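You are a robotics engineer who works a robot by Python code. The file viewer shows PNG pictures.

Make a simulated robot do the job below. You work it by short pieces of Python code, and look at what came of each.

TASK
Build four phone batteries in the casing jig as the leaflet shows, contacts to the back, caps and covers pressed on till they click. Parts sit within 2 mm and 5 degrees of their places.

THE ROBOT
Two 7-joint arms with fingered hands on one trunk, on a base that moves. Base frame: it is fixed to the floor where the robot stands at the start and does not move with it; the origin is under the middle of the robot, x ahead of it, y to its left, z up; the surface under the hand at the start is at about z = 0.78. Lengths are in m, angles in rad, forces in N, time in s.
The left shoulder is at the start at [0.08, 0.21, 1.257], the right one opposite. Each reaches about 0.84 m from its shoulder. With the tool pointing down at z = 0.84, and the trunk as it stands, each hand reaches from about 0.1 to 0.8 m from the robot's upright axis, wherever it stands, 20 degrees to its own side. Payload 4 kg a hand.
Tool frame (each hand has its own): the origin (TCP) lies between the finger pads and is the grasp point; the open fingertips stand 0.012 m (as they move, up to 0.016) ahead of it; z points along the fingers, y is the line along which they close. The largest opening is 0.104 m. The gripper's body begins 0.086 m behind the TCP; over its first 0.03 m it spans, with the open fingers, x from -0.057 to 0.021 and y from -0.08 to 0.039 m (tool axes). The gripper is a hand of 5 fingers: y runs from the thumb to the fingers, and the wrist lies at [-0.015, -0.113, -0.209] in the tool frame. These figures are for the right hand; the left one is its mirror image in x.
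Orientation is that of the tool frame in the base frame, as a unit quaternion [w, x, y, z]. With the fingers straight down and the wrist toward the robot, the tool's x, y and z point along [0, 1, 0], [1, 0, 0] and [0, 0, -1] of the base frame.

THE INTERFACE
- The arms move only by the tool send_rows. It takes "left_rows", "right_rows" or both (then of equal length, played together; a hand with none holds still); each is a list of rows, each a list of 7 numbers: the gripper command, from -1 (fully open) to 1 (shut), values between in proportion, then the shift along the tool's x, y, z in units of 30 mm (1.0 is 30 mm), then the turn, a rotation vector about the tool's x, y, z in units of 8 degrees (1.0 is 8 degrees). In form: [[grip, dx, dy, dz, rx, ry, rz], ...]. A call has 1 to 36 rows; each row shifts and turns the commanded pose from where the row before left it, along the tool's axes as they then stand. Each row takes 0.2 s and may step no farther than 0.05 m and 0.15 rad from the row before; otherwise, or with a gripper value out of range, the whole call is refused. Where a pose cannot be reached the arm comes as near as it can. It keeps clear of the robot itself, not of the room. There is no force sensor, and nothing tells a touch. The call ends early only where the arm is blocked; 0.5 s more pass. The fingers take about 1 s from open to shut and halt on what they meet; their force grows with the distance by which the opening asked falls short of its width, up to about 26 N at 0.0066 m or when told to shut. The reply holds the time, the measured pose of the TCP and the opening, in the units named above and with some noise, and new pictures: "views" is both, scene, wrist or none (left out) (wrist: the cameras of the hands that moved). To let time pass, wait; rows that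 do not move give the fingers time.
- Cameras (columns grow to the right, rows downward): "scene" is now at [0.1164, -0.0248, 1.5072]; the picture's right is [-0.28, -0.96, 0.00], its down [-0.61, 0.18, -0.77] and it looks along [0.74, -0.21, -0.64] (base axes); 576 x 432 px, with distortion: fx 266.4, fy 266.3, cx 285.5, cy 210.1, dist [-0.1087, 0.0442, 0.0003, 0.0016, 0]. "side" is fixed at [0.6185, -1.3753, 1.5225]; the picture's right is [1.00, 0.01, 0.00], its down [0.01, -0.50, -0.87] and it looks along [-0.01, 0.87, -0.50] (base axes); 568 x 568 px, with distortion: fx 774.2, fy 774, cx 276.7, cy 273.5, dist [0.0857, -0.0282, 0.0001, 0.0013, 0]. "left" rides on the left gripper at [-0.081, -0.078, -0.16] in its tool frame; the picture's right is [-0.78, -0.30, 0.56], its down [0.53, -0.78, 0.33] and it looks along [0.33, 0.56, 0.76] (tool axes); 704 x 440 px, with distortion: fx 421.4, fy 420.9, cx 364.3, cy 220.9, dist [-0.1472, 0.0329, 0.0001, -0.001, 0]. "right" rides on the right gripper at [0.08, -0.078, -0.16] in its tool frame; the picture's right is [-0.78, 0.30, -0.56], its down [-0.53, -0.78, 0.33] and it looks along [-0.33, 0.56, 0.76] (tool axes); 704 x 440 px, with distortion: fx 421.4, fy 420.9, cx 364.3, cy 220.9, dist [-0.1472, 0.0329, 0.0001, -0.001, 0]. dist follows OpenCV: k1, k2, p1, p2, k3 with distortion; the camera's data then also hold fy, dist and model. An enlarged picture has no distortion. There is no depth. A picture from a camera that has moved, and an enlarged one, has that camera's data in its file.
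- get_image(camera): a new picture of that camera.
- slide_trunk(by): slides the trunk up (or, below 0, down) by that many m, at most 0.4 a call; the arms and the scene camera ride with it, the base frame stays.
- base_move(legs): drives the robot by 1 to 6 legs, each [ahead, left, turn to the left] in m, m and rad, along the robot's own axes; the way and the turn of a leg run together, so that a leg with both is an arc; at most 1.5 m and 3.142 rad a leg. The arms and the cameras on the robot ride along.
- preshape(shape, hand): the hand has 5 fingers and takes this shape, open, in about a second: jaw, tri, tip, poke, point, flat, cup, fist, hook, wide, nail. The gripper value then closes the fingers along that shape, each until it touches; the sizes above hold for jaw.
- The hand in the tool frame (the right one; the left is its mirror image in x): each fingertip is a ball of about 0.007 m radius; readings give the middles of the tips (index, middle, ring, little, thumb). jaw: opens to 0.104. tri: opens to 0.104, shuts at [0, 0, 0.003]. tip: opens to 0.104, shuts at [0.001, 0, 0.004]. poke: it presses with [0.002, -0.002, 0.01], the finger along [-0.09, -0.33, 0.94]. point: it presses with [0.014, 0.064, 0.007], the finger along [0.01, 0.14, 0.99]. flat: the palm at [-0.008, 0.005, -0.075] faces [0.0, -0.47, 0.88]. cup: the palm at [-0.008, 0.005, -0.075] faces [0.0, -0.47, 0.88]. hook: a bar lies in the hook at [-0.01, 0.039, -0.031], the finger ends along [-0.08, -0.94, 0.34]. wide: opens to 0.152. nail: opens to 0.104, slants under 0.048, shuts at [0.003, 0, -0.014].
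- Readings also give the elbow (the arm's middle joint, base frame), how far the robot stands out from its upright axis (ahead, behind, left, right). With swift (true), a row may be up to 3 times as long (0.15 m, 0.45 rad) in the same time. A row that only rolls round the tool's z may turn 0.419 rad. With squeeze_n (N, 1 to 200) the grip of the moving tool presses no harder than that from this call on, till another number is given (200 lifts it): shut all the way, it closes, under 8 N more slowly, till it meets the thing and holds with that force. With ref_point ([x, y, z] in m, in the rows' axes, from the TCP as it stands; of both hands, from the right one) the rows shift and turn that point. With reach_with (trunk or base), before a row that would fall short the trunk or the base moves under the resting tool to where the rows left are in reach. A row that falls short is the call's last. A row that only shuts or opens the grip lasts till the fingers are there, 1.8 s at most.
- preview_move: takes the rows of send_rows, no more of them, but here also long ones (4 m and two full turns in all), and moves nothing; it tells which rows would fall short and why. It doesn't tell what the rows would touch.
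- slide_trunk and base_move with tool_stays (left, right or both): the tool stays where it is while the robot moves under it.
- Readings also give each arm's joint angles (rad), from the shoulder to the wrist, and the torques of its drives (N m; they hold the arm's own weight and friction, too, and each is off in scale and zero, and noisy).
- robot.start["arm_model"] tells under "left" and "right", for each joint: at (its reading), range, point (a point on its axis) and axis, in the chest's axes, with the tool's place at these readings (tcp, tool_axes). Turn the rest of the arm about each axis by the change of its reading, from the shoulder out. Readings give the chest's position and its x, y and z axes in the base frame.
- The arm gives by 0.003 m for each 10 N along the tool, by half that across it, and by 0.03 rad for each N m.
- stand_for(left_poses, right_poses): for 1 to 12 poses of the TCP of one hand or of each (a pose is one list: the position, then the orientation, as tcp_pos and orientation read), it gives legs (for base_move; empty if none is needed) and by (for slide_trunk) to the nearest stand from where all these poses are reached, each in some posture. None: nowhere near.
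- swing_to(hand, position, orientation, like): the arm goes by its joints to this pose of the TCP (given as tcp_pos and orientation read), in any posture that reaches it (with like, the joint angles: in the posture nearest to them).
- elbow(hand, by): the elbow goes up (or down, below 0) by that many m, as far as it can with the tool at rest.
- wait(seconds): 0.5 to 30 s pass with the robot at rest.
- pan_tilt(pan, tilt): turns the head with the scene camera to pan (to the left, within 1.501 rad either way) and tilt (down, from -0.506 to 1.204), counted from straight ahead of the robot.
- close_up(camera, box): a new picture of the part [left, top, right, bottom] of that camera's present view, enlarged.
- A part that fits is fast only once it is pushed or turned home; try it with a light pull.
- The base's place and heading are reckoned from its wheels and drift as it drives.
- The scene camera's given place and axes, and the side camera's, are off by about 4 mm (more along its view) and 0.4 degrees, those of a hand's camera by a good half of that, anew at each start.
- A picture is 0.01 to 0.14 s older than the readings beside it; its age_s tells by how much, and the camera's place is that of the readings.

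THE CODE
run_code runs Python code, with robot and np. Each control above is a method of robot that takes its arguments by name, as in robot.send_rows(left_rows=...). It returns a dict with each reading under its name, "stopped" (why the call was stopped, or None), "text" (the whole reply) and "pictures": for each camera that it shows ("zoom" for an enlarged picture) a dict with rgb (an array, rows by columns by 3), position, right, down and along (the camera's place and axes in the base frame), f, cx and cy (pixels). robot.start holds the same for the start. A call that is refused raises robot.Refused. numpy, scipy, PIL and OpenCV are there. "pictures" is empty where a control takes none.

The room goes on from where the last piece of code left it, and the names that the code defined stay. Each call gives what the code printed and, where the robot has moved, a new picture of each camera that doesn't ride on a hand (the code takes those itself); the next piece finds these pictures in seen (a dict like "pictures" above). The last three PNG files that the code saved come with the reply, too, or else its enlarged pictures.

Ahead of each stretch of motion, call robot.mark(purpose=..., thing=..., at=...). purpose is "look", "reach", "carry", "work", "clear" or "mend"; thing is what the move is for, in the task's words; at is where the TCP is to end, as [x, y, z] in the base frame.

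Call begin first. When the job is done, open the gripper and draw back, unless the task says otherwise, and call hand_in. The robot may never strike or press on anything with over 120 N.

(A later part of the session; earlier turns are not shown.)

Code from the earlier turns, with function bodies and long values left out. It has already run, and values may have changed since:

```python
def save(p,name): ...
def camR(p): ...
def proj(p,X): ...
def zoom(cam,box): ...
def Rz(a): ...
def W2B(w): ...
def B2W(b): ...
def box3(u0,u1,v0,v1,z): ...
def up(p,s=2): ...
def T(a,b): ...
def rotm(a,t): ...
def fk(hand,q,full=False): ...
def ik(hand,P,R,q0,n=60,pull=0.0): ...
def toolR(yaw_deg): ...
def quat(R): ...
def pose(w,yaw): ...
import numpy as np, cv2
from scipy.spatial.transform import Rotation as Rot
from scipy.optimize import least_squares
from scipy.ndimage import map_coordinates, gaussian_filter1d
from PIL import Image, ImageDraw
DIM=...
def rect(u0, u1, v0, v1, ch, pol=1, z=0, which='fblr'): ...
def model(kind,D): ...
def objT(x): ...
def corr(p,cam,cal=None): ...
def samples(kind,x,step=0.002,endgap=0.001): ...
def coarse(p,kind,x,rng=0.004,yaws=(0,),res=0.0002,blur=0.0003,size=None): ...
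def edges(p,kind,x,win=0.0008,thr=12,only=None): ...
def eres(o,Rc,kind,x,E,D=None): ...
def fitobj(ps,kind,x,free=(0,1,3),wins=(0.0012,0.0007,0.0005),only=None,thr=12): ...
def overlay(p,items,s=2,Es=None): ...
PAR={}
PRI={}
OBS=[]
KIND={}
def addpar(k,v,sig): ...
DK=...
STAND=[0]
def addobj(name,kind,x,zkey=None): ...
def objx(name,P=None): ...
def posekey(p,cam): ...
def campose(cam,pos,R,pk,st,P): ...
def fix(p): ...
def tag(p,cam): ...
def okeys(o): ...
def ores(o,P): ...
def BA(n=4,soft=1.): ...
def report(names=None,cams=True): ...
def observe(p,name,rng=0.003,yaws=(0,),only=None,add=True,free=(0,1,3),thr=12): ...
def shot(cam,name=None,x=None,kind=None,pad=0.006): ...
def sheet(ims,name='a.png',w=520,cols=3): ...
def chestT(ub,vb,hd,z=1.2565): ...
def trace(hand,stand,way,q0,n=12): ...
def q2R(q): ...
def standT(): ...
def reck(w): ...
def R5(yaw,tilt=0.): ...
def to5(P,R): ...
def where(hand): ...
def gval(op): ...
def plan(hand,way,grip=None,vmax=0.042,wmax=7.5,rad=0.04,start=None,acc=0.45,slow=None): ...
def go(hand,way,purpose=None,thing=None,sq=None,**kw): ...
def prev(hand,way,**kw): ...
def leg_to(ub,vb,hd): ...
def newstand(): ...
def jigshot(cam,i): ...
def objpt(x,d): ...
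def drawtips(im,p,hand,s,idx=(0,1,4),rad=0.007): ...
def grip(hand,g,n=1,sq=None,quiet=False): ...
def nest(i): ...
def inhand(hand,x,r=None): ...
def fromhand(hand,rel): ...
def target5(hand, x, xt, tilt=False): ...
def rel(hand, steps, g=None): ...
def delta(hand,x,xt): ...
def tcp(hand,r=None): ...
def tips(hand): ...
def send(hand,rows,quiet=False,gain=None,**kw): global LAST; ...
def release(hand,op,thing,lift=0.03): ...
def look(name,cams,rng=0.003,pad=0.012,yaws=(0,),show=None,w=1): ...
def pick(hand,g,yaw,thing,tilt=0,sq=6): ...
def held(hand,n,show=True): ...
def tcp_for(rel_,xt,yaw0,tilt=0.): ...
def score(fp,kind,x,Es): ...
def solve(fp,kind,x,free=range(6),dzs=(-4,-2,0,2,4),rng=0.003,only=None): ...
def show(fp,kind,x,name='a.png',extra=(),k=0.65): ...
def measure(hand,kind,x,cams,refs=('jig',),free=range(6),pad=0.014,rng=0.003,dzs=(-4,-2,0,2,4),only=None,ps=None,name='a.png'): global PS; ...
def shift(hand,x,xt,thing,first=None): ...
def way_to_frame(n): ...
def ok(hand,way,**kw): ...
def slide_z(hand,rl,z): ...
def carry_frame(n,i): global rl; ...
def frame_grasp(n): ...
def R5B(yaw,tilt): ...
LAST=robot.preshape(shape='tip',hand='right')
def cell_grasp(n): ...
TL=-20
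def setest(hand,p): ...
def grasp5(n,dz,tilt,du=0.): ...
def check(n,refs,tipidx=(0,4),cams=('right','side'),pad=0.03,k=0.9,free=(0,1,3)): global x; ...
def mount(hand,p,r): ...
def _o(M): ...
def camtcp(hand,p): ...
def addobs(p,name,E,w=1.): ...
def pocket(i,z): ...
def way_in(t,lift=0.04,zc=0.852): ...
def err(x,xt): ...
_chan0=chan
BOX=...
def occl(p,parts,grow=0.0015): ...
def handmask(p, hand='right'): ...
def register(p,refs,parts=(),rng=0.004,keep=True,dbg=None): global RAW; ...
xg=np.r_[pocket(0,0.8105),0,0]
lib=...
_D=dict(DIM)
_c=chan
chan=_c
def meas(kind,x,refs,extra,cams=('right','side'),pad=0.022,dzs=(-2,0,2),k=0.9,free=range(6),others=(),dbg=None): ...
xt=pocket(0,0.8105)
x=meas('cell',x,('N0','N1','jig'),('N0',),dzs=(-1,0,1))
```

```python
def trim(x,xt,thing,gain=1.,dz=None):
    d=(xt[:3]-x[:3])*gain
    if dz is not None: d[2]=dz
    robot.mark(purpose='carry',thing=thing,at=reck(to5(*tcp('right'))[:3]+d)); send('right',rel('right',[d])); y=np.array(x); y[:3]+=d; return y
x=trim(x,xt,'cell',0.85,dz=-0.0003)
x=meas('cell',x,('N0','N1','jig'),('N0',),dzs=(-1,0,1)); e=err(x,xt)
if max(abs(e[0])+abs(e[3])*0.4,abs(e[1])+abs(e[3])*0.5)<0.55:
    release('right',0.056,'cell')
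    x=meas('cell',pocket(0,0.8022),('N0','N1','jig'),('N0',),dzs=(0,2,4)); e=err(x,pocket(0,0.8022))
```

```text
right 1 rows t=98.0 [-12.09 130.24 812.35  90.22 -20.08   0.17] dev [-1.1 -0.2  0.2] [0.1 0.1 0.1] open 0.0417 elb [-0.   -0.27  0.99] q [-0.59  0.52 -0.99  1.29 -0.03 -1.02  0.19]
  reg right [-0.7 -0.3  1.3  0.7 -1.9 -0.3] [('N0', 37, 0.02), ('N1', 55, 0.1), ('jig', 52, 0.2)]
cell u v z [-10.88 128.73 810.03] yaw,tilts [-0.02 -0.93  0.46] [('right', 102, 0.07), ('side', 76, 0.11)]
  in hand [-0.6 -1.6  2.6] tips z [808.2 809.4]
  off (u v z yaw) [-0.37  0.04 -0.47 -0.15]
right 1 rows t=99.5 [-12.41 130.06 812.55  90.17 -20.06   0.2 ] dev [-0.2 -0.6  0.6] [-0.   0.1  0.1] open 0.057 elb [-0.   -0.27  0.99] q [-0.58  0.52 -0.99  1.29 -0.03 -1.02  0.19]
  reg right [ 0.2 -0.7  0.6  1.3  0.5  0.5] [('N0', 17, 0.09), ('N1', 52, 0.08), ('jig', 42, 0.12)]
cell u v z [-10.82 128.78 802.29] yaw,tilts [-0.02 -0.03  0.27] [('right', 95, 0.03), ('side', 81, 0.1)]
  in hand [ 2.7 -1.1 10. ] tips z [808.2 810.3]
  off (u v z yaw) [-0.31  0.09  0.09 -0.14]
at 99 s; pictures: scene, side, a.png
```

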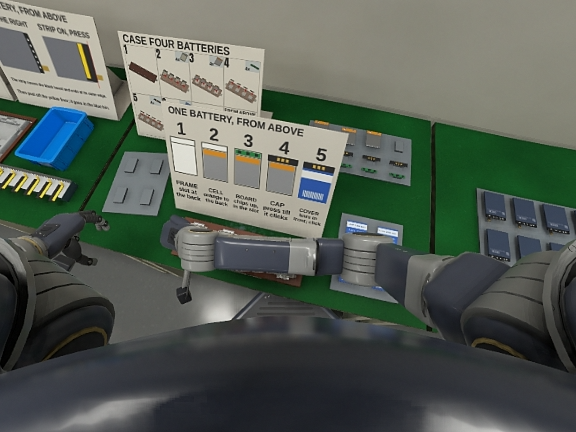

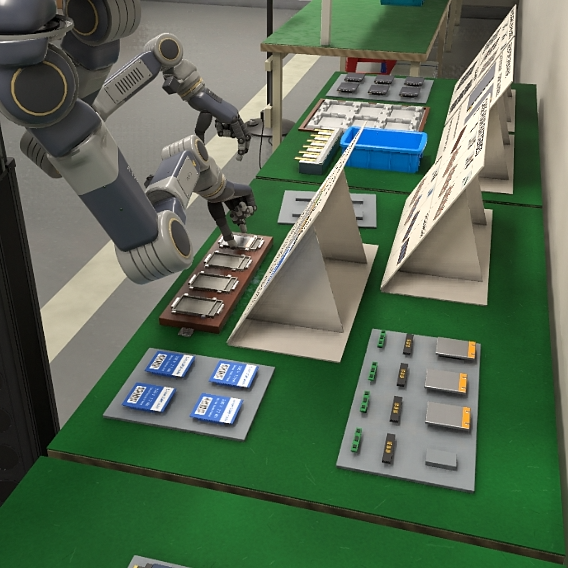

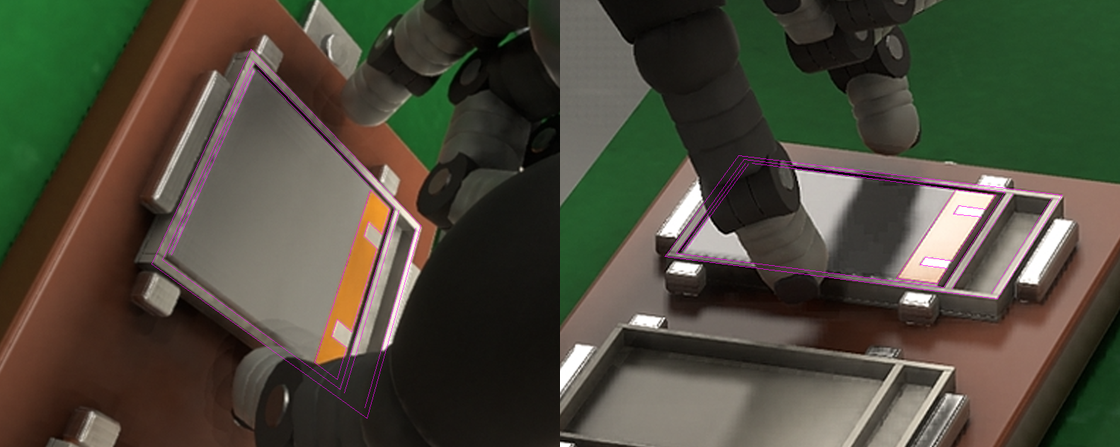

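```python
def way_out(g,zc=0.852,up=0.03):
    w=to5(*tcp('right')); way=[(w[0],w[1],w[2]+up,w[3],w[4]),(0.035,-0.30,zc,90,g[4])]
    if g[1]>-0.30: way+=[(g[0]-0.015,-0.31,zc,90,g[4])]
    return way+[(g[0],g[1],zc-0.012,g[3],g[4]),g]
def check(n,refs,tipidx=(0,4),cams=('right','side'),pad=0.035,k=0.9,free=(0,1,3),name='a.png'):
    global PS
    kind=KIND[n]; ps=[shot(c,n,pad=pad) for c in cams]; PS=ps
    register(ps[0],refs); fp=[fix(p) for p in ps]; x,Es=solve(fp,kind,objx(n),free,(0,))
    print(n,'moved',((x[:3]-objx(n)[:3])*1000).round(1),np.degrees(x[3:]).round(2),[len(E) for E in Es]); setest('right',ps[0]); t=tips('right')[list(tipidx)]
    print('  tips in part frame',(((t-x[:3])@Rz(x[3]))*1000).round(1).tolist(),where('right'))
    ims=[]
    for p in fp:
        im=drawtips(overlay(p,[(kind,x)],2),p,'right',2,idx=tipidx); c=proj(p,W2B(t))*2; m=c.mean(0); h=np.linalg.norm(c[0]-c[1])*k; ims.append(im.crop((m[0]-h,m[1]-h*.8,m[0]+h,m[1]+h*.8)))
    sheet(ims,name,w=500); return x
def approach(n,thing,tilt,op,h=0.006):
    g=grasp5(n,h,tilt); way=way_out(g); r_=ok('right',way,rad=0.04,slow=0.25,acc=0.3); assert 'every' in r_[1],r_
    go('right',way,'reach',thing,grip=gval(op),rad=0.04,slow=0.25,acc=0.3)
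approach('C3','cell',TL,0.060)
x=check('C3',('C3','K3','K4','B3','C2'))
```

```text
right 25 rows t=105.3 [ 439.79 -305.3   809.04   90.84  -20.02    0.02] dev [-0.4 -1.7  0.9] [ 0.1 -0.1  0.1] open 0.0609 elb [ 0.1  -0.33  1.05] q [ 0.13  0.84  0.63  0.64  0.27 -1.34 -2.12]
  reg right [-0.8 -0.2  0.2 -0.2 -1.1  1.5] [('C3', 85, 0.08), ('K3', 78, 0.03), ('K4', 47, 0.05), ('B3', 33, 0.03), ('C2', 55, 0.17)]
C3 moved [ 0. -0.  0.] [0.91 0.   0.  ] [101, 98]
  tips in part frame [[0.1, 35.9, 5.7], [-0.4, -39.3, 6.5]] [ 439.8  -305.47  809.02   90.82  -20.01   -0.01]
at 105 s; pictures: scene, side, a.png
```

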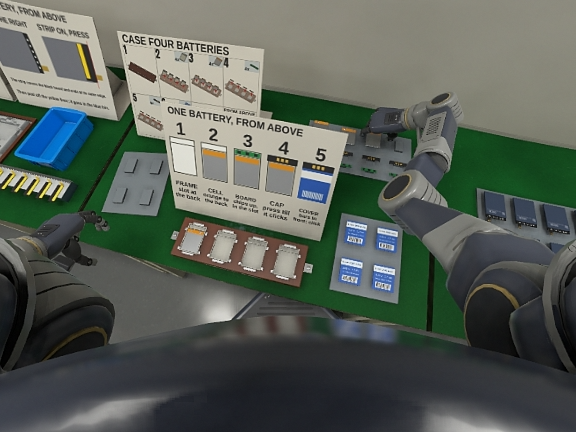

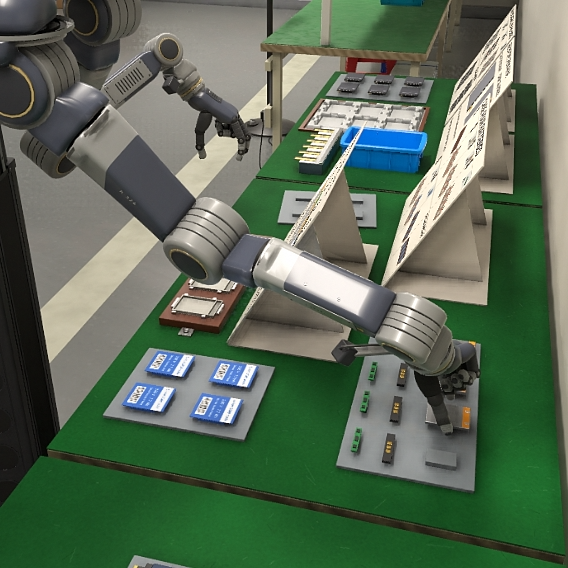

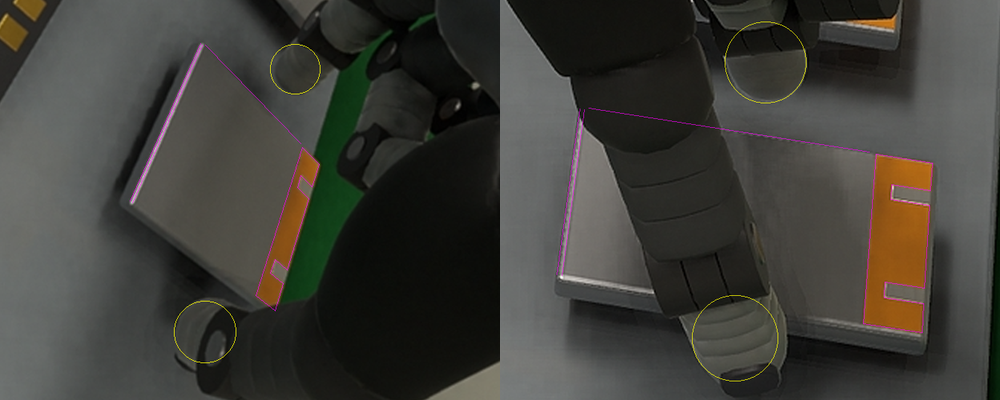

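```python
BALL=np.array([0.0003,-0.0012,0.0035])
def descend_close(n,thing,dz,tilt,sq=6,close=True,du=0.):
    g=grasp5(n,dz,tilt,du); w=to5(*tcp('right')); d=(g-w)[:4]
    if abs(d[3])<0.5: d[3]=0
    rows=rel('right',[(d[0]*.7,d[1]*.7,d[2]*.35,d[3]),(d[0]*.3,d[1]*.3,d[2]*.45),(0,0,d[2]*.2)])
    if close: rows+=rel('right',[(0,0,0)])+[[1.,0,0,0,0,0,0]]
    robot.mark(purpose='reach',thing=thing,at=reck(g[:3])); send('right',rows,squeeze_n=sq)
def drop_obj(n):
    pass
descend_close('C3','cell',-0.0020,TL)
x=check('C3',('K3','K4','B3','C2'),free=range(6)); rl=inhand('right',x); print(rl[1]*1000)
```

```text
right 5 rows t=107.6 [ 439.59 -302.89  800.97   90.8   -20.02    0.01] dev [-0.9  0.   0.9] [ 0.1 -0.1  0. ] open 0.0416 elb [ 0.1  -0.33  1.04] q [ 0.13  0.84  0.63  0.62  0.28 -1.31 -2.13]
  reg right [ 0.7 -0.2 -0.4 -1.  -0.8  0.8] [('K3', 78, 0.02), ('K4', 37, 0.09), ('B3', 39, 0.04), ('C2', 56, 0.17)]
C3 moved [-0.1 -0.5  0.1] [ 0.73 -0.03 -0.17] [95, 91]
  tips in part frame [[-0.2, 28.7, -2.2], [-0.8, -28.4, -1.3]] [ 438.77 -302.44  800.43   90.78  -20.05   -0.02]
[-1.5501 -2.1967  1.7072]
at 108 s; pictures: scene, side, a.png
```

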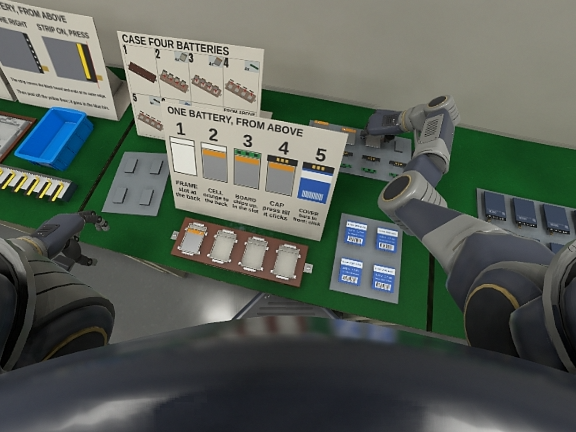

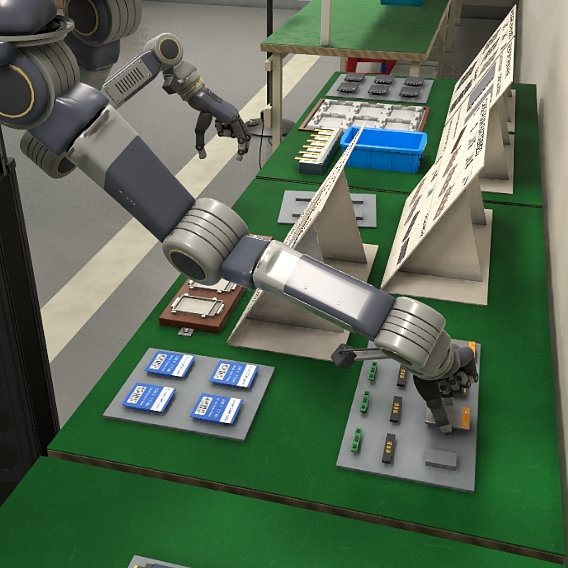

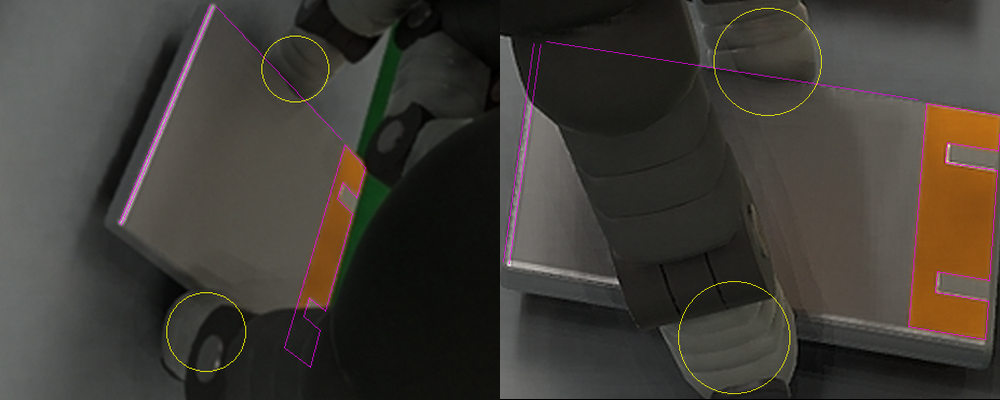

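```python
def carry(xt,thing,tilt,zc=0.852):
    t=tcp_for(rl,xt,90,tilt); way=way_in(t,zc=zc); r_=ok('right',way,rad=0.04,slow=0.25,acc=0.3); assert 'every' in r_[1],r_
    go('right',way,'carry',thing,rad=0.04,slow=0.25,acc=0.3)
def refs_for(i): return tuple('N%d'%j for j in(i-1,i,i+1) if 0<=j<4)+('jig',)
carry(pocket(1,0.8165),'cell',TL)
x=meas('cell',fromhand('right',rl),refs_for(1),('N1',),dzs=(-4,-2,0,2)); e=err(x,pocket(1,0.8165))
```

```text
right 23 rows t=113.3 [-10.49  46.34 818.15  90.14 -19.95   0.03] dev [ 2.7 -0.1  0.8] [ 0.1  0.2 -0.1] open 0.0409 elb [-0.06 -0.36  0.96] q [-0.22  0.2  -1.11  1.62 -0.14 -1.06 -0.05]
  reg right [ 0.9  0.2  0.3 -0.2  1.7 -0.2] [('N0', 84, 0.08), ('N1', 83, 0.09), ('N2', 55, 0.1), ('jig', 65, 0.21)]
cell u v z [ -8.97  45.13 815.73] yaw,tilts [ 0.3  -0.56  1.2 ] [('right', 100, 0.06), ('side', 79, 0.08)]
  in hand [-1.5 -1.8  2.1] tips z [813.  814.9]
  off (u v z yaw) [ 1.33  0.89 -0.77  0.22]
at 113 s; pictures: scene, side, a.png
```

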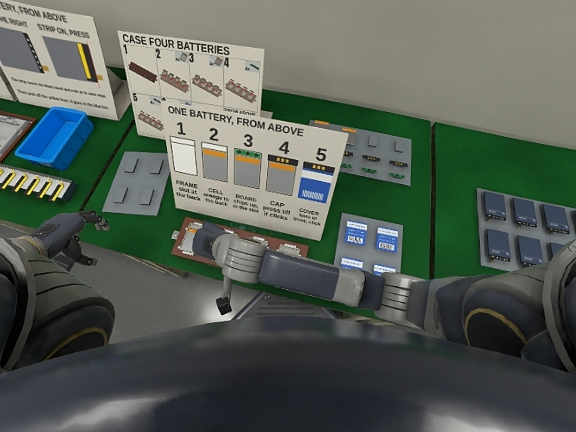

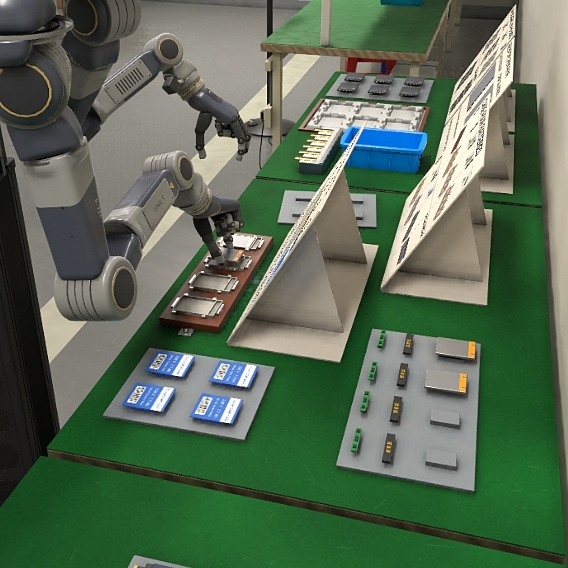

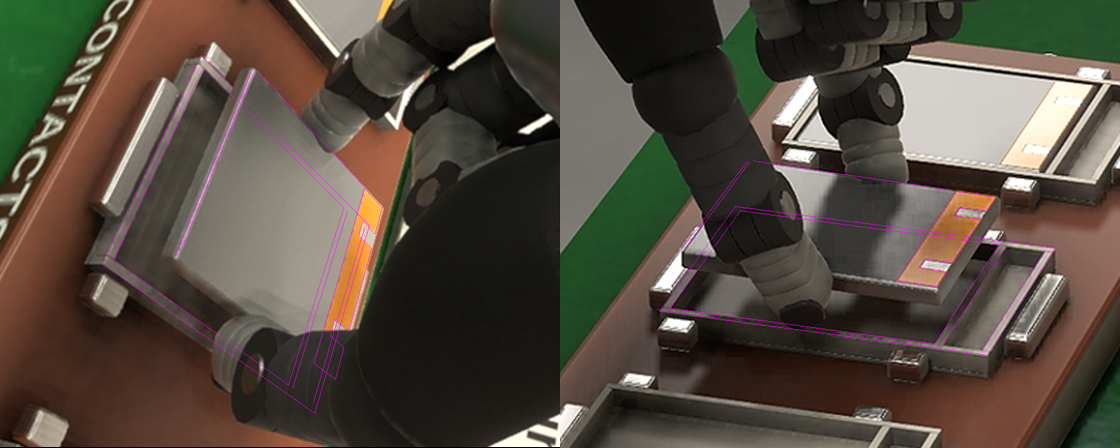

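```python
def settle(kind,x,xt,thing,refs,extra,tolf,n=3,yawtol=0.35,dzs=(-1,0,1),free=range(6),cams=('right','side')):
    for it in range(n+1):
        e=np.r_[(x[:3]-xt[:3])*1000,np.degrees(x[3]-xt[3])]
        if tolf(e): return x,True
        if it==n: break
        t=np.array(xt[:4])
        if abs(e[3])<yawtol: t[3]=x[3]
        if abs(e[2])<0.5: t[2]=x[2]
        if np.abs(e[:3]).max()<1.2: t[:2]=x[:2]+0.85*(t[:2]-x[:2])
        d=delta('right',x,t); robot.mark(purpose='carry',thing=thing,at=reck(target5('right',x,t)[:3]))
        steps=[d] if np.abs(d[:3]).max()<0.002 else [(d[0]*.8,d[1]*.8,d[2]*.5,d[3]),(d[0]*.2,d[1]*.2,d[2]*.5,0)]
        send('right',rel('right',steps),quiet=True); x=np.array(x); x[:4]=t
        x=meas(kind,x,refs,extra,dzs=dzs,free=free,cams=cams); err(x,xt)
    return x,False
tol_cell=lambda e: max(abs(e[0])+abs(e[3])*0.4,abs(e[1])+abs(e[3])*0.5)<0.5 and e[2]<1.0
def place_cell(i,x):
    z=x[2]-(tips('right')[[0,4],2].min()-0.8085); xt=pocket(i,z)
    x,good=settle('cell',x,xt,'cell',refs_for(i),('N%d'%i,),tol_cell)
    if good:
        release('right',0.056,'cell')
        x=meas('cell',pocket(i,0.8022),refs_for(i),('N%d'%i,),dzs=(0,2,4)); err(x,pocket(i,0.8022))
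    return x,good
x,good=place_cell(1,x); print(good)
```

```text
reg right [ 0.5 -0.4  0.2 -0.3  0.4  0.3] [('N0', 75, 0.07), ('N1', 67, 0.08), ('N2', 53, 0.1), ('jig', 62, 0.19)]
cell u v z [-10.04  43.95 811.47] yaw,tilts [ 0.38 -0.55  1.09] [('right', 100, 0.06), ('side', 75, 0.07)]
  in hand [-1.4 -2.   1.8] tips z [808.4 810.4]
  off (u v z yaw) [ 0.27 -0.28  0.2   0.29]
right 1 rows t=115.6 [-11.79  45.51 813.03  90.18 -19.91   0.09] dev [ 0.5 -1.   0.8] [0.  0.1 0. ] open 0.0561 elb [-0.06 -0.36  0.96] q [-0.22  0.19 -1.11  1.61 -0.15 -1.04 -0.04]
  reg right [ 0.2 -0.1  0.3  0.8 -0.2  0.5] [('N0', 76, 0.08), ('N1', 23, 0.05), ('N2', 49, 0.07), ('jig', 60, 0.18)]
cell u v z [-10.36  44.05 802.36] yaw,tilts [-0.19  0.03  0.18] [('right', 108, 0.03), ('side', 83, 0.08)]
  in hand [ 1.9 -1.8 10.5] tips z [809.  810.1]
  off (u v z yaw) [-0.06 -0.18  0.16 -0.27]
True
at 116 s; pictures: scene, side, a.png
```

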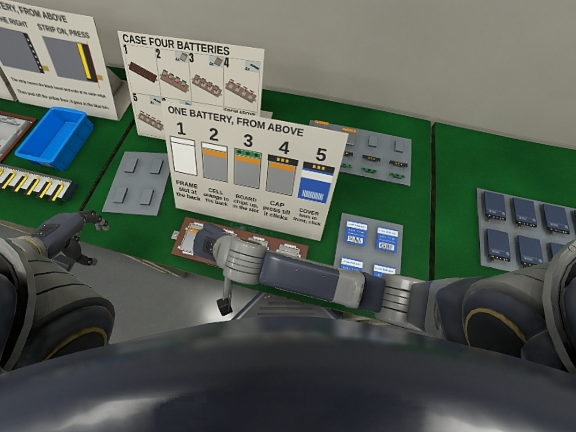

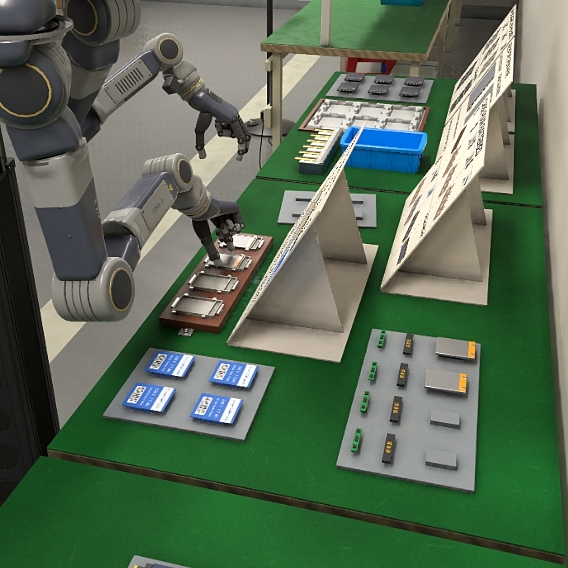

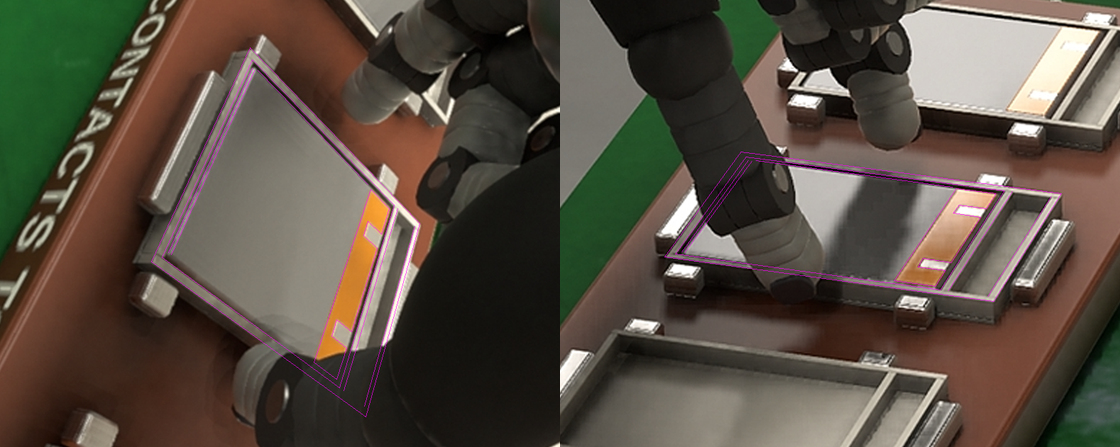

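```python
def chest():
    Q,t=standT(); return Q@np.array(LAST['chest axes']) if False else Q@_o(np.array(LAST['chest axes'])), Q@np.array(LAST['chest position'])+t
print(LAST['chest axes'],LAST['robot x, y, heading'])
def leafdist(X):
    w=B2W(X); a=np.array([0.076,0.785]); d=np.array([0.147,0.26]); s=np.clip(((w[:,[0,2]]-a)@d)/(d@d),0,1); c=a+s[:,None]*d
    return np.sqrt(((w[:,[0,2]]-c)**2).sum(1)+np.maximum(np.abs(w[:,1]-0.005)-0.212,0)**2)
def sim(way,q0,start=None,pull=0.0,**kw):
    rows=plan('right',way,start=start,**kw); P,R=start or tcp('right'); Rc,tc=chest(); Rc=Rz(LAST['robot x, y, heading'][2]+PAR[('S',STAND[0],2)]); q=np.array(q0); worst=9
    for r_ in rows:
        P=P+R@np.array(r_[1:4])*0.03; R=R@Rot.from_rotvec(np.radians(8)*np.array(r_[4:7])).as_matrix()
        q,e,m=ik('right',Rc.T@(P-tc),Rc.T@R,q,n=14 if pull else 30,pull=pull); pts=fk('right',q,True)[2]@Rc.T+tc
        worst=min(worst,leafdist(np.linspace(pts[3],pts[5],20)).min())
    return q.round(2),B2W(pts[3]).round(2),round(worst,3)
def P5(w): return W2B(w[:3]),R5(w[3],w[4])
s=(0.4396,-0.303,0.801,90.8,-20); wy=[(0.4396,-0.303,0.841,90.8,-20),(0.035,-0.30,0.852,90,-20),(-0.012,0.046,0.844,90,-20),(-0.012,0.046,0.818,90,-20)]
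s2=(-0.012,0.13,0.8125,90,-20); wy2=[(-0.012,0.13,0.8425,90,-20),(0.035,-0.30,0.852,90,-20),(0.44,-0.304,0.84,90.8,-20),(0.44,-0.304,0.809,90.8,-20)]
for pull in (0,0.02,0.1):
    print(pull,sim(wy,[0.13,0.84,0.63,0.62,0.28,-1.31,-2.13],P5(s),pull),'\n   ',sim(wy2,[-0.58,0.52,-0.99,1.29,-0.03,-1.02,0.19],P5(s2),pull))
```

```text
[[0.9999, -0.0115, -0.0008], [0.0115, 0.9999, -0.0011], [0.0008, 0.0011, 1.0]] [0.2229, -0.2188, -0.014]
0 (array([-0.21,  0.2 , -1.12,  1.62, -0.14, -1.05, -0.05]), array([-0.07, -0.36,  0.96]), np.float64(0.151)) 
    (array([ 0.15,  0.86,  0.61,  0.6 ,  0.28, -1.32, -2.12]), array([ 0.1 , -0.34,  1.05]), np.float64(0.152))
0.02 (array([-0.19,  0.2 , -1.13,  1.62, -0.14, -1.05, -0.04]), array([-0.06, -0.36,  0.96]), np.float64(0.152)) 
    (array([ 0.15,  0.86,  0.61,  0.6 ,  0.28, -1.32, -2.12]), array([ 0.1 , -0.34,  1.05]), np.float64(0.152))
0.1 (array([-0.17,  0.21, -1.17,  1.62, -0.13, -1.05, -0.03]), array([-0.06, -0.36,  0.96]), np.float64(0.153)) 
    (array([ 0.15,  0.86,  0.59,  0.6 ,  0.29, -1.32, -2.11]), array([ 0.1 , -0.34,  1.05]), np.float64(0.152))
at 116 s; pictures: none, as the robot has not moved
```

```python
w=to5(*tcp('right')); q0=LAST['right_joint angles']
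for n in ('C2','C1'):
    g=grasp5(n,0.006,TL)
    for mid in ([(0.035,-0.30,0.852,90,TL),(g[0]-0.015,-0.31,0.852,90,TL)],[(0.035,-0.30,0.852,90,TL),(0.3,-0.38,0.852,90,TL)],[(0.035,-0.30,0.852,90,-5),(0.3,-0.33,0.852,90,-5)],[(0.035,-0.30,0.852,90,-30),(0.36,-0.31,0.852,90,-30)],[(0.035,-0.30,0.852,70,TL),(0.36,-0.31,0.852,70,TL)],[(0.035,-0.30,0.852,105,TL),(0.36,-0.31,0.852,105,TL)],[(0.035,-0.30,0.88,90,TL),(0.36,-0.31,0.89,90,TL)]):
        way=[(w[0],w[1],w[2]+0.03,w[3],w[4])]+mid+[(g[0],g[1],0.84,g[3],g[4]),g]; print(n,mid[1],sim(way,q0))
```

```text
C2 (np.float64(0.41590513422765524), -0.31, 0.852, 90, -20) (array([-0.05,  0.82,  0.64,  0.68,  0.27, -1.25, -1.99]), array([ 0.08, -0.3 ,  1.04]), np.float64(0.106))
C2 (0.3, -0.38, 0.852, 90, -20) (array([-0.09,  0.84,  0.77,  0.68,  0.18, -1.26, -2.03]), array([ 0.08, -0.29,  1.05]), np.float64(0.099))
C2 (0.3, -0.33, 0.852, 90, -5) (array([ 0.1 ,  0.77,  0.21,  0.68,  0.56, -1.2 , -1.88]), array([ 0.08, -0.34,  1.03]), np.float64(0.129))
C2 (0.36, -0.31, 0.852, 90, -30) (array([-1.86, -0.95,  1.57,  1.06,  1.58, -0.73, -1.42]), array([-0.01, -0.59,  1.08]), np.float64(0.215))
C2 (0.36, -0.31, 0.852, 70, -20) (array([-0.07,  0.83,  0.72,  0.68,  0.21, -1.25, -2.01]), array([ 0.08, -0.29,  1.04]), np.float64(0.102))
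C2 (0.36, -0.31, 0.852, 105, -20) (array([-0.02,  0.8 ,  0.53,  0.68,  0.34, -1.24, -1.96]), array([ 0.08, -0.31,  1.04]), np.float64(0.112))
C2 (0.36, -0.31, 0.89, 90, -20) (array([-0.03,  0.81,  0.56,  0.68,  0.32, -1.24, -1.97]), array([ 0.08, -0.3 ,  1.04]), np.float64(0.11))
C1 (np.float64(0.4245101023601594), -0.31, 0.852, 90, -20) (array([-0.16,  0.92,  0.61,  0.49,  0.23, -1.05, -1.87]), array([ 0.09, -0.27,  1.06]), np.float64(0.049))
C1 (0.3, -0.38, 0.852, 90, -20) (array([-0.19,  0.93,  0.73,  0.49,  0.14, -1.06, -1.89]), array([ 0.09, -0.26,  1.07]), np.float64(0.045))
C1 (0.3, -0.33, 0.852, 90, -5) (array([-0.05,  0.88,  0.18,  0.49,  0.55, -1.02, -1.77]), array([ 0.09, -0.3 ,  1.05]), np.float64(0.069))
C1 (0.36, -0.31, 0.852, 90, -30) (array([-1.86, -0.91,  1.57,  1.15,  1.31, -0.66, -1.08]), array([-0.02, -0.58,  1.07]), np.float64(0.215))
C1 (0.36, -0.31, 0.852, 70, -20) (array([-0.18,  0.93,  0.69,  0.49,  0.17, -1.06, -1.88]), array([ 0.09, -0.26,  1.06]), np.float64(0.046))
C1 (0.36, -0.31, 0.852, 105, -20) (array([-0.13,  0.9 ,  0.5 ,  0.49,  0.31, -1.05, -1.84]), array([ 0.09, -0.28,  1.06]), np.float64(0.054))
C1 (0.36, -0.31, 0.89, 90, -20) (array([-0.14,  0.91,  0.53,  0.49,  0.29, -1.05, -1.84]), array([ 0.09, -0.27,  1.06]), np.float64(0.053))
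at 116 s; pictures: none, as the robot has not moved
```

```python
def way_out(g,zc=0.852,up=0.03,tmid=None,vmid=-0.30):
    w=to5(*tcp('right')); tm=g[4] if tmid is None else tmid; way=[(w[0],w[1],w[2]+up,w[3],w[4]),(0.035,vmid,zc,90,tm)]
    if g[1]>-0.30: way+=[(g[0]-0.03,-0.31,zc,90,(g[4]+tm)/2)]
    return way+[(g[0],g[1],zc-0.012,g[3],g[4]),g]
for n in('C2','C1'):
  for tm in(-10,-5,0,5): print(n,tm,sim(way_out(grasp5(n,0.006,TL),tmid=tm),q0))
def approach(n,thing,tilt,op,h=0.006,tmid=None,minclear=0.062,**kw):
    g=grasp5(n,h,tilt); way=way_out(g,tmid=tmid,**kw); r_=ok('right',way,rad=0.04,slow=0.25,acc=0.3); assert 'every' in r_[1],r_
    s=sim(way,LAST['right_joint angles']); print('sim',s); assert s[2]>minclear
    go('right',way,'reach',thing,grip=gval(op),rad=0.04,slow=0.25,acc=0.3)
approach('C2','cell',TL,0.060,tmid=-5)
x=check('C2',('C2','K2','K3','B2','C1','K1'))
```

```text
C2 -10 (array([ 0.06,  0.78,  0.31,  0.68,  0.49, -1.21, -1.9 ]), array([ 0.08, -0.33,  1.03]), np.float64(0.124))
C2 -5 (array([ 0.1 ,  0.77,  0.19,  0.68,  0.57, -1.2 , -1.87]), array([ 0.08, -0.34,  1.03]), np.float64(0.13))
C2 0 (array([ 0.13,  0.77,  0.1 ,  0.68,  0.63, -1.19, -1.85]), array([ 0.08, -0.35,  1.03]), np.float64(0.134))
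C2 5 (array([ 0.16,  0.77,  0.03,  0.68,  0.67, -1.17, -1.84]), array([ 0.08, -0.35,  1.03]), np.float64(0.138))
C1 -10 (array([-0.08,  0.89,  0.28,  0.49,  0.47, -1.03, -1.79]), array([ 0.09, -0.29,  1.05]), np.float64(0.064))
C1 -5 (array([-0.05,  0.88,  0.17,  0.49,  0.55, -1.02, -1.77]), array([ 0.09, -0.3 ,  1.05]), np.float64(0.069))
C1 0 (array([-0.03,  0.88,  0.09,  0.49,  0.61, -1.01, -1.75]), array([ 0.09, -0.31,  1.05]), np.float64(0.072))
C1 5 (array([-0.01,  0.88,  0.02,  0.49,  0.66, -1.  , -1.73]), array([ 0.09, -0.31,  1.05]), np.float64(0.075))
sim (array([ 0.1 ,  0.77,  0.19,  0.68,  0.57, -1.2 , -1.87]), array([ 0.08, -0.34,  1.03]), np.float64(0.13))
right 24 rows t=121.0 [ 430.48 -223.47  809.03   90.82  -19.96    0.09] dev [-0.6 -1.8  0.6] [0.3 0.1 0.1] open 0.0609 elb [ 0.08 -0.33  1.02] q [ 0.08  0.75  0.23  0.72  0.54 -1.22 -1.87]
  reg right [ 0.4  0.5 -0.9 -2.3 -3.1 -0.4] [('C2', 83, 0.07), ('K2', 77, 0.06), ('K3', 50, 0.08), ('B2', 50, 0.06), ('C1', 68, 0.17), ('K1', 39, 0.03)]
C2 moved [0.1 0.  0. ] [0.84 0.   0.  ] [100, 101]
  tips in part frame [[0.1, 36.3, 6.2], [-0.2, -38.5, 6.9]] [ 430.49 -224.13  808.9    90.74  -19.88    0.2 ]
at 121 s; pictures: scene, side, a.png
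```

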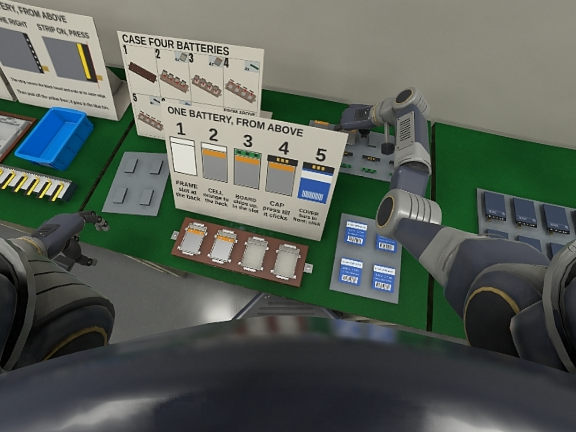

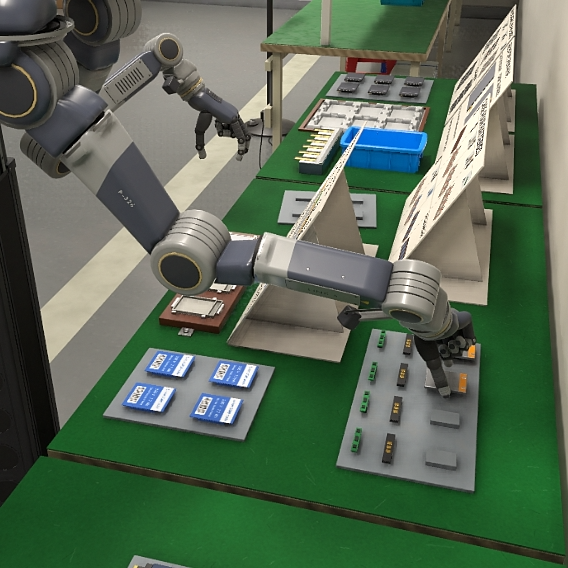

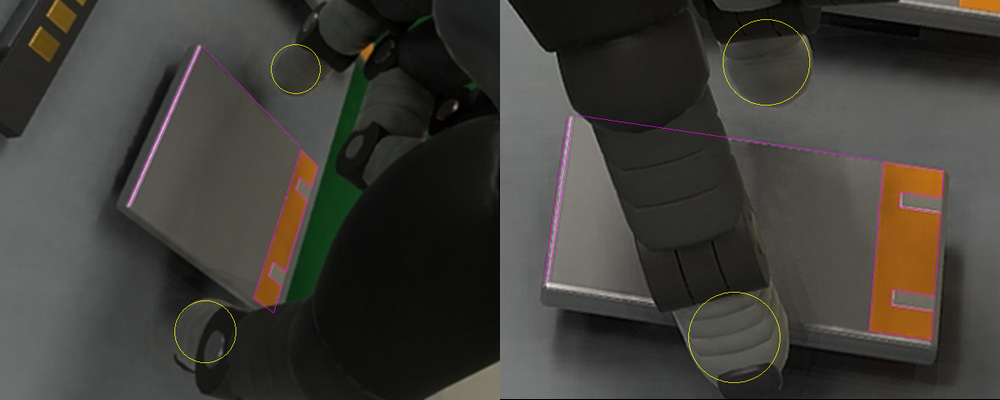

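```python
def way_in(t,lift=0.04,zc=0.852):
    w=to5(*tcp('right')); way=[(w[0],w[1],w[2]+lift,w[3],w[4])]
    if w[1]>-0.30: way+=[(w[0]-0.025,-0.31,zc,90,w[4])]
    if w[0]>0.06: way+=[(0.035,-0.30,zc,90,t[4])]
    return way+[(t[0],t[1],zc-0.008,t[3],t[4]),t]
def carry(xt,thing,tilt,zc=0.852,lift=0.04):
    t=tcp_for(rl,xt,90,tilt); way=way_in(t,lift,zc); r_=ok('right',way,rad=0.04,slow=0.25,acc=0.3); assert 'every' in r_[1],r_
    s=sim(way,LAST['right_joint angles']); print('sim',s); assert s[2]>0.06
    go('right',way,'carry',thing,rad=0.04,slow=0.25,acc=0.3)
descend_close('C2','cell',-0.0020,TL)
x=check('C2',('K2','K3','B2','C1','K1'),free=range(6),name='b.png'); rl=inhand('right',x); print(rl[1]*1000)
assert 0.040<LAST['right_gripper_width']<0.044 and rl[1][2]<0.0035
carry(pocket(2,0.8165),'cell',TL)
x=meas('cell',fromhand('right',rl),refs_for(2),('N2',),dzs=(-4,-2,0,2)); e=err(x,pocket(2,0.8165))
```

```text
right 5 rows t=123.3 [ 430.53 -222.11  801.05   90.72  -19.84    0.23] dev [-0.9  0.3  1.1] [ 0.1  0.1 -0. ] open 0.0409 elb [ 0.08 -0.33  1.02] q [ 0.08  0.75  0.23  0.7   0.54 -1.2  -1.88]
  reg right [ 0.5 -1.   0.1 -3.  -3.1 -0.5] [('K2', 77, 0.06), ('K3', 43, 0.09), ('B2', 50, 0.06), ('C1', 64, 0.18), ('K1', 48, 0.03)]
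C2 moved [-0.2 -0.6 -0.2] [ 1.23 -0.14 -0.16] [93, 95]
  tips in part frame [[-0.3, 28.7, -2.0], [-0.6, -29.1, -1.0]] [ 429.83 -222.52  800.97   90.7   -19.78    0.25]
[-1.0126 -1.4938  2.4144]
sim (array([ 0.46, -0.64, -1.  ,  1.87, -0.16, -0.86, -1.11]), array([-0.3 , -0.34,  1.02]), np.float64(0.128))
right 22 rows t=128.1 [-13.62 -40.14 816.8   89.65 -20.     0.04] dev [-2.5 -0.3 -2.3] [ 0.1  0.  -0.2] open 0.0409 elb [-0.29 -0.35  1.02] q [ 0.42 -0.61 -1.    1.87 -0.17 -0.86 -1.07]
  reg right [-0.6 -0.7  0.5  0.1 -0.7  0.7] [('N1', 79, 0.06), ('N2', 71, 0.09), ('N3', 56, 0.07), ('jig', 65, 0.19)]
cell u v z [-12.75 -40.67 813.24] yaw,tilts [-1.2   1.16  0.93] [('right', 101, 0.07), ('side', 78, 0.07)]
  in hand [ 0.2 -1.6  3. ] tips z [812.3 813.4]
  off (u v z yaw) [-2.67  0.78 -3.26 -1.31]
at 128 s; pictures: scene, side, b.png, a.png
```

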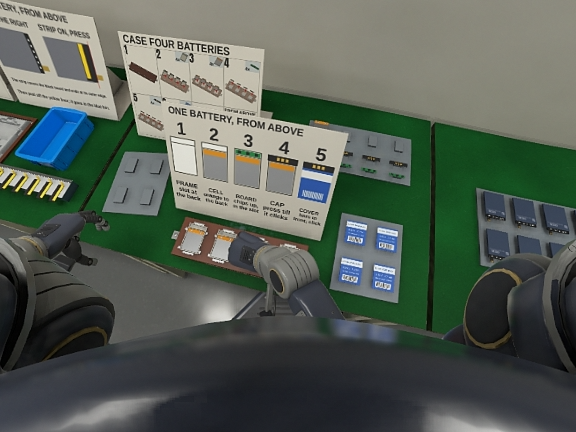

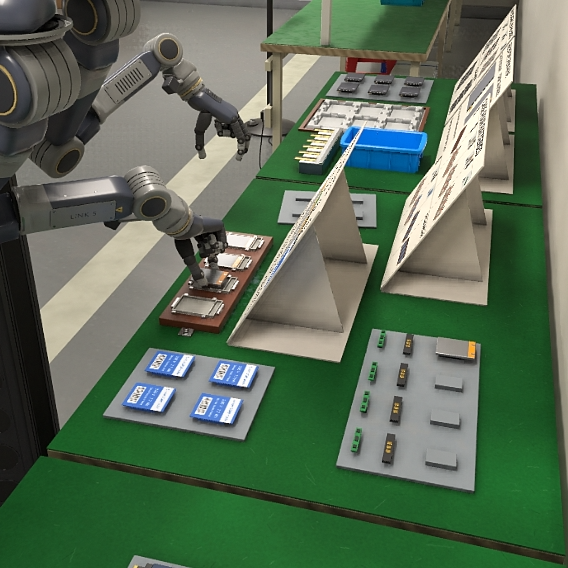

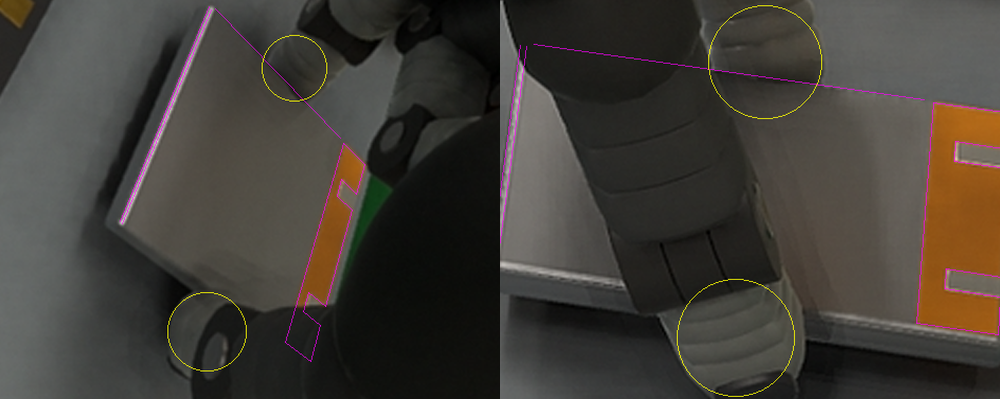

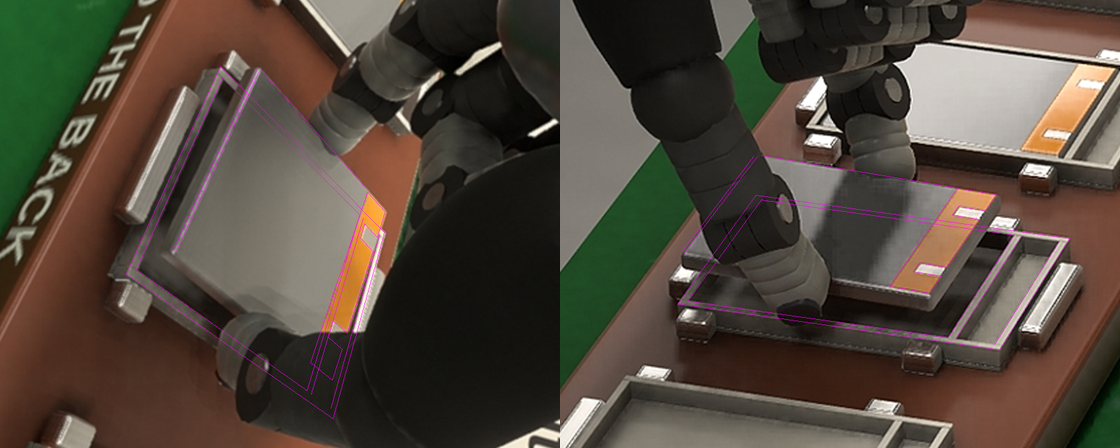

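```python
x,good=place_cell(2,x); print(good)
q0=LAST['right_joint angles']
for tm in(-20,-10,-5,0,5): print(tm,sim(way_out(grasp5('C1',0.006,TL),tmid=tm),q0))
```

```text
reg right [ 0.1  0.   1.2 -0.5  0.   1.2] [('N1', 72, 0.08), ('N2', 56, 0.06), ('N3', 59, 0.06), ('jig', 69, 0.2)]
cell u v z [ -9.07 -41.3  810.19] yaw,tilts [1.18 0.74 0.33] [('right', 99, 0.05), ('side', 74, 0.08)]
  in hand [-0.5 -1.6  3.3] tips z [809.2 810.1]
  off (u v z yaw) [1.01 0.14 0.75 1.06]
  reg right [ 0.2 -0.2  0.1  1.  -3.4 -1.7] [('N1', 72, 0.12), ('N2', 42, 0.05), ('N3', 57, 0.09), ('jig', 64, 0.2)]
cell u v z [ -9.32 -41.82 809.54] yaw,tilts [ 0.47  0.77 -0.06] [('right', 100, 0.06), ('side', 78, 0.1)]
  in hand [-0.5 -1.8  3.1] tips z [808.4 809.3]
  off (u v z yaw) [ 0.75 -0.38  0.1   0.35]
  reg right [-0.3 -1.7  0.2  0.7 -0.1  3.3] [('N1', 75, 0.05), ('N2', 51, 0.04), ('N3', 49, 0.09), ('jig', 59, 0.19)]
cell u v z [-10.38 -41.19 810.02] yaw,tilts [-0.2   0.99  0.36] [('right', 101, 0.06), ('side', 76, 0.08)]
  in hand [-0.4 -1.7  3. ] tips z [809.  809.7]
  off (u v z yaw) [-0.31  0.26  0.58 -0.32]
right 1 rows t=131.5 [-11.88 -39.68 812.52  89.65 -20.18  -0.13] dev [-0.1 -0.6 -0.5] [-0.  -0.   0.1] open 0.0568 elb [-0.29 -0.35  1.01] q [ 0.42 -0.61 -0.99  1.86 -0.16 -0.84 -1.07]
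  reg right [-0.5 -1.1  0.6  0.9 -0.9  0.8] [('N1', 75, 0.08), ('N2', 25, 0.07), ('N3', 47, 0.08), ('jig', 61, 0.19)]
cell u v z [-10.3  -41.59 802.44] yaw,tilts [ 0.06 -0.04  0.17] [('right', 107, 0.02), ('side', 82, 0.09)]
  in hand [ 2.2 -2.1  9.9] tips z [808.9 809.8]
  off (u v z yaw) [-0.23 -0.15  0.24 -0.06]
True
-20 (array([-0.11,  0.9 ,  0.4 ,  0.48,  0.39, -1.03, -1.82]), array([ 0.09, -0.29,  1.06]), np.float64(0.059))
-10 (array([-0.04,  0.89,  0.14,  0.48,  0.58, -1.01, -1.76]), array([ 0.09, -0.31,  1.05]), np.float64(0.071))
-5 (array([-0.02,  0.88,  0.04,  0.48,  0.65, -1.  , -1.74]), array([ 0.09, -0.31,  1.05]), np.float64(0.075))
0 (array([ 0.  ,  0.88, -0.04,  0.48,  0.71, -0.99, -1.73]), array([ 0.1 , -0.32,  1.05]), np.float64(0.078))
5 (array([ 0.02,  0.89, -0.1 ,  0.48,  0.76, -0.98, -1.72]), array([ 0.1 , -0.32,  1.05]), np.float64(0.08))
at 131 s; pictures: scene, side, a.png
```

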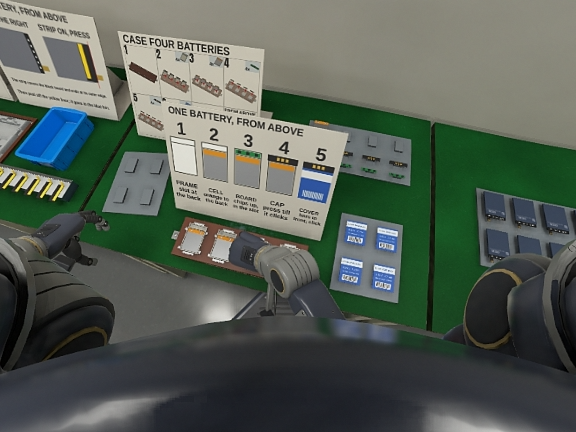

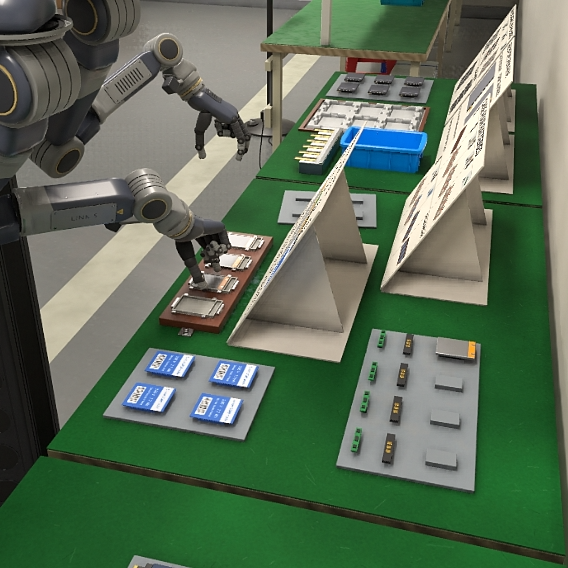

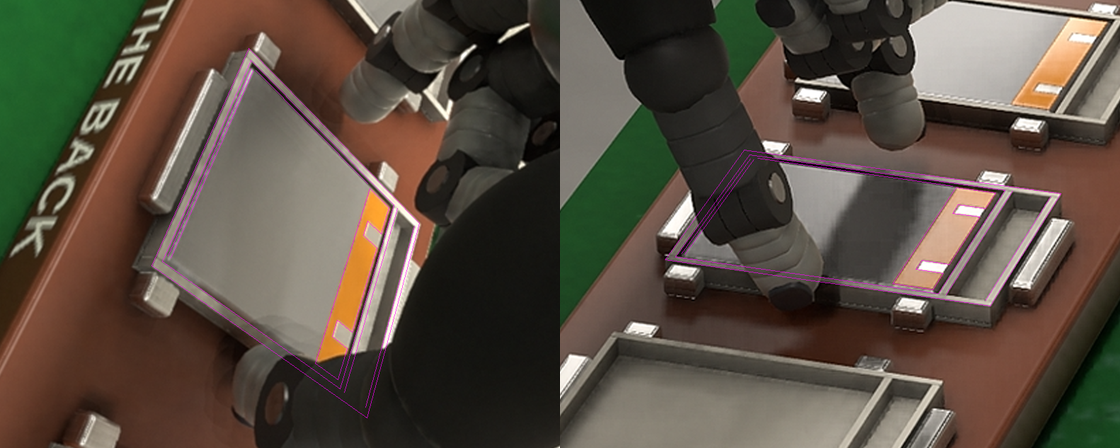

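```python
approach('C1','cell',TL,0.060,tmid=0,minclear=0.072)
x=check('C1',('C1','K1','K2','B1'))
save(zoom('scene',[300,90,420,180]),'b.png')
```

```text
sim (array([ 0.  ,  0.88, -0.04,  0.48,  0.71, -0.99, -1.73]), array([ 0.1 , -0.32,  1.05]), np.float64(0.078))
right 24 rows t=136.8 [ 438.98 -130.96  809.03   90.74  -19.92    0.02] dev [-0.8 -0.6  0.6] [0.1 0.3 0.1] open 0.0613 elb [ 0.1  -0.32  1.04] q [ 0.01  0.86 -0.04  0.54  0.69 -1.01 -1.7 ]
  reg right [ 0.9  0.6  0.  -1.  -2.8 -0. ] [('C1', 91, 0.09), ('K1', 78, 0.03), ('K2', 40, 0.08), ('B1', 38, 0.05)]
C1 moved [0.1 0.1 0. ] [0.84 0.   0.  ] [102, 104]
  tips in part frame [[0.2, 36.7, 6.8], [-0.2, -38.5, 6.9]] [ 439.63 -131.75  809.12   90.68  -19.83    0.05]
at 137 s; pictures: scene, side, a.png, b.png
```

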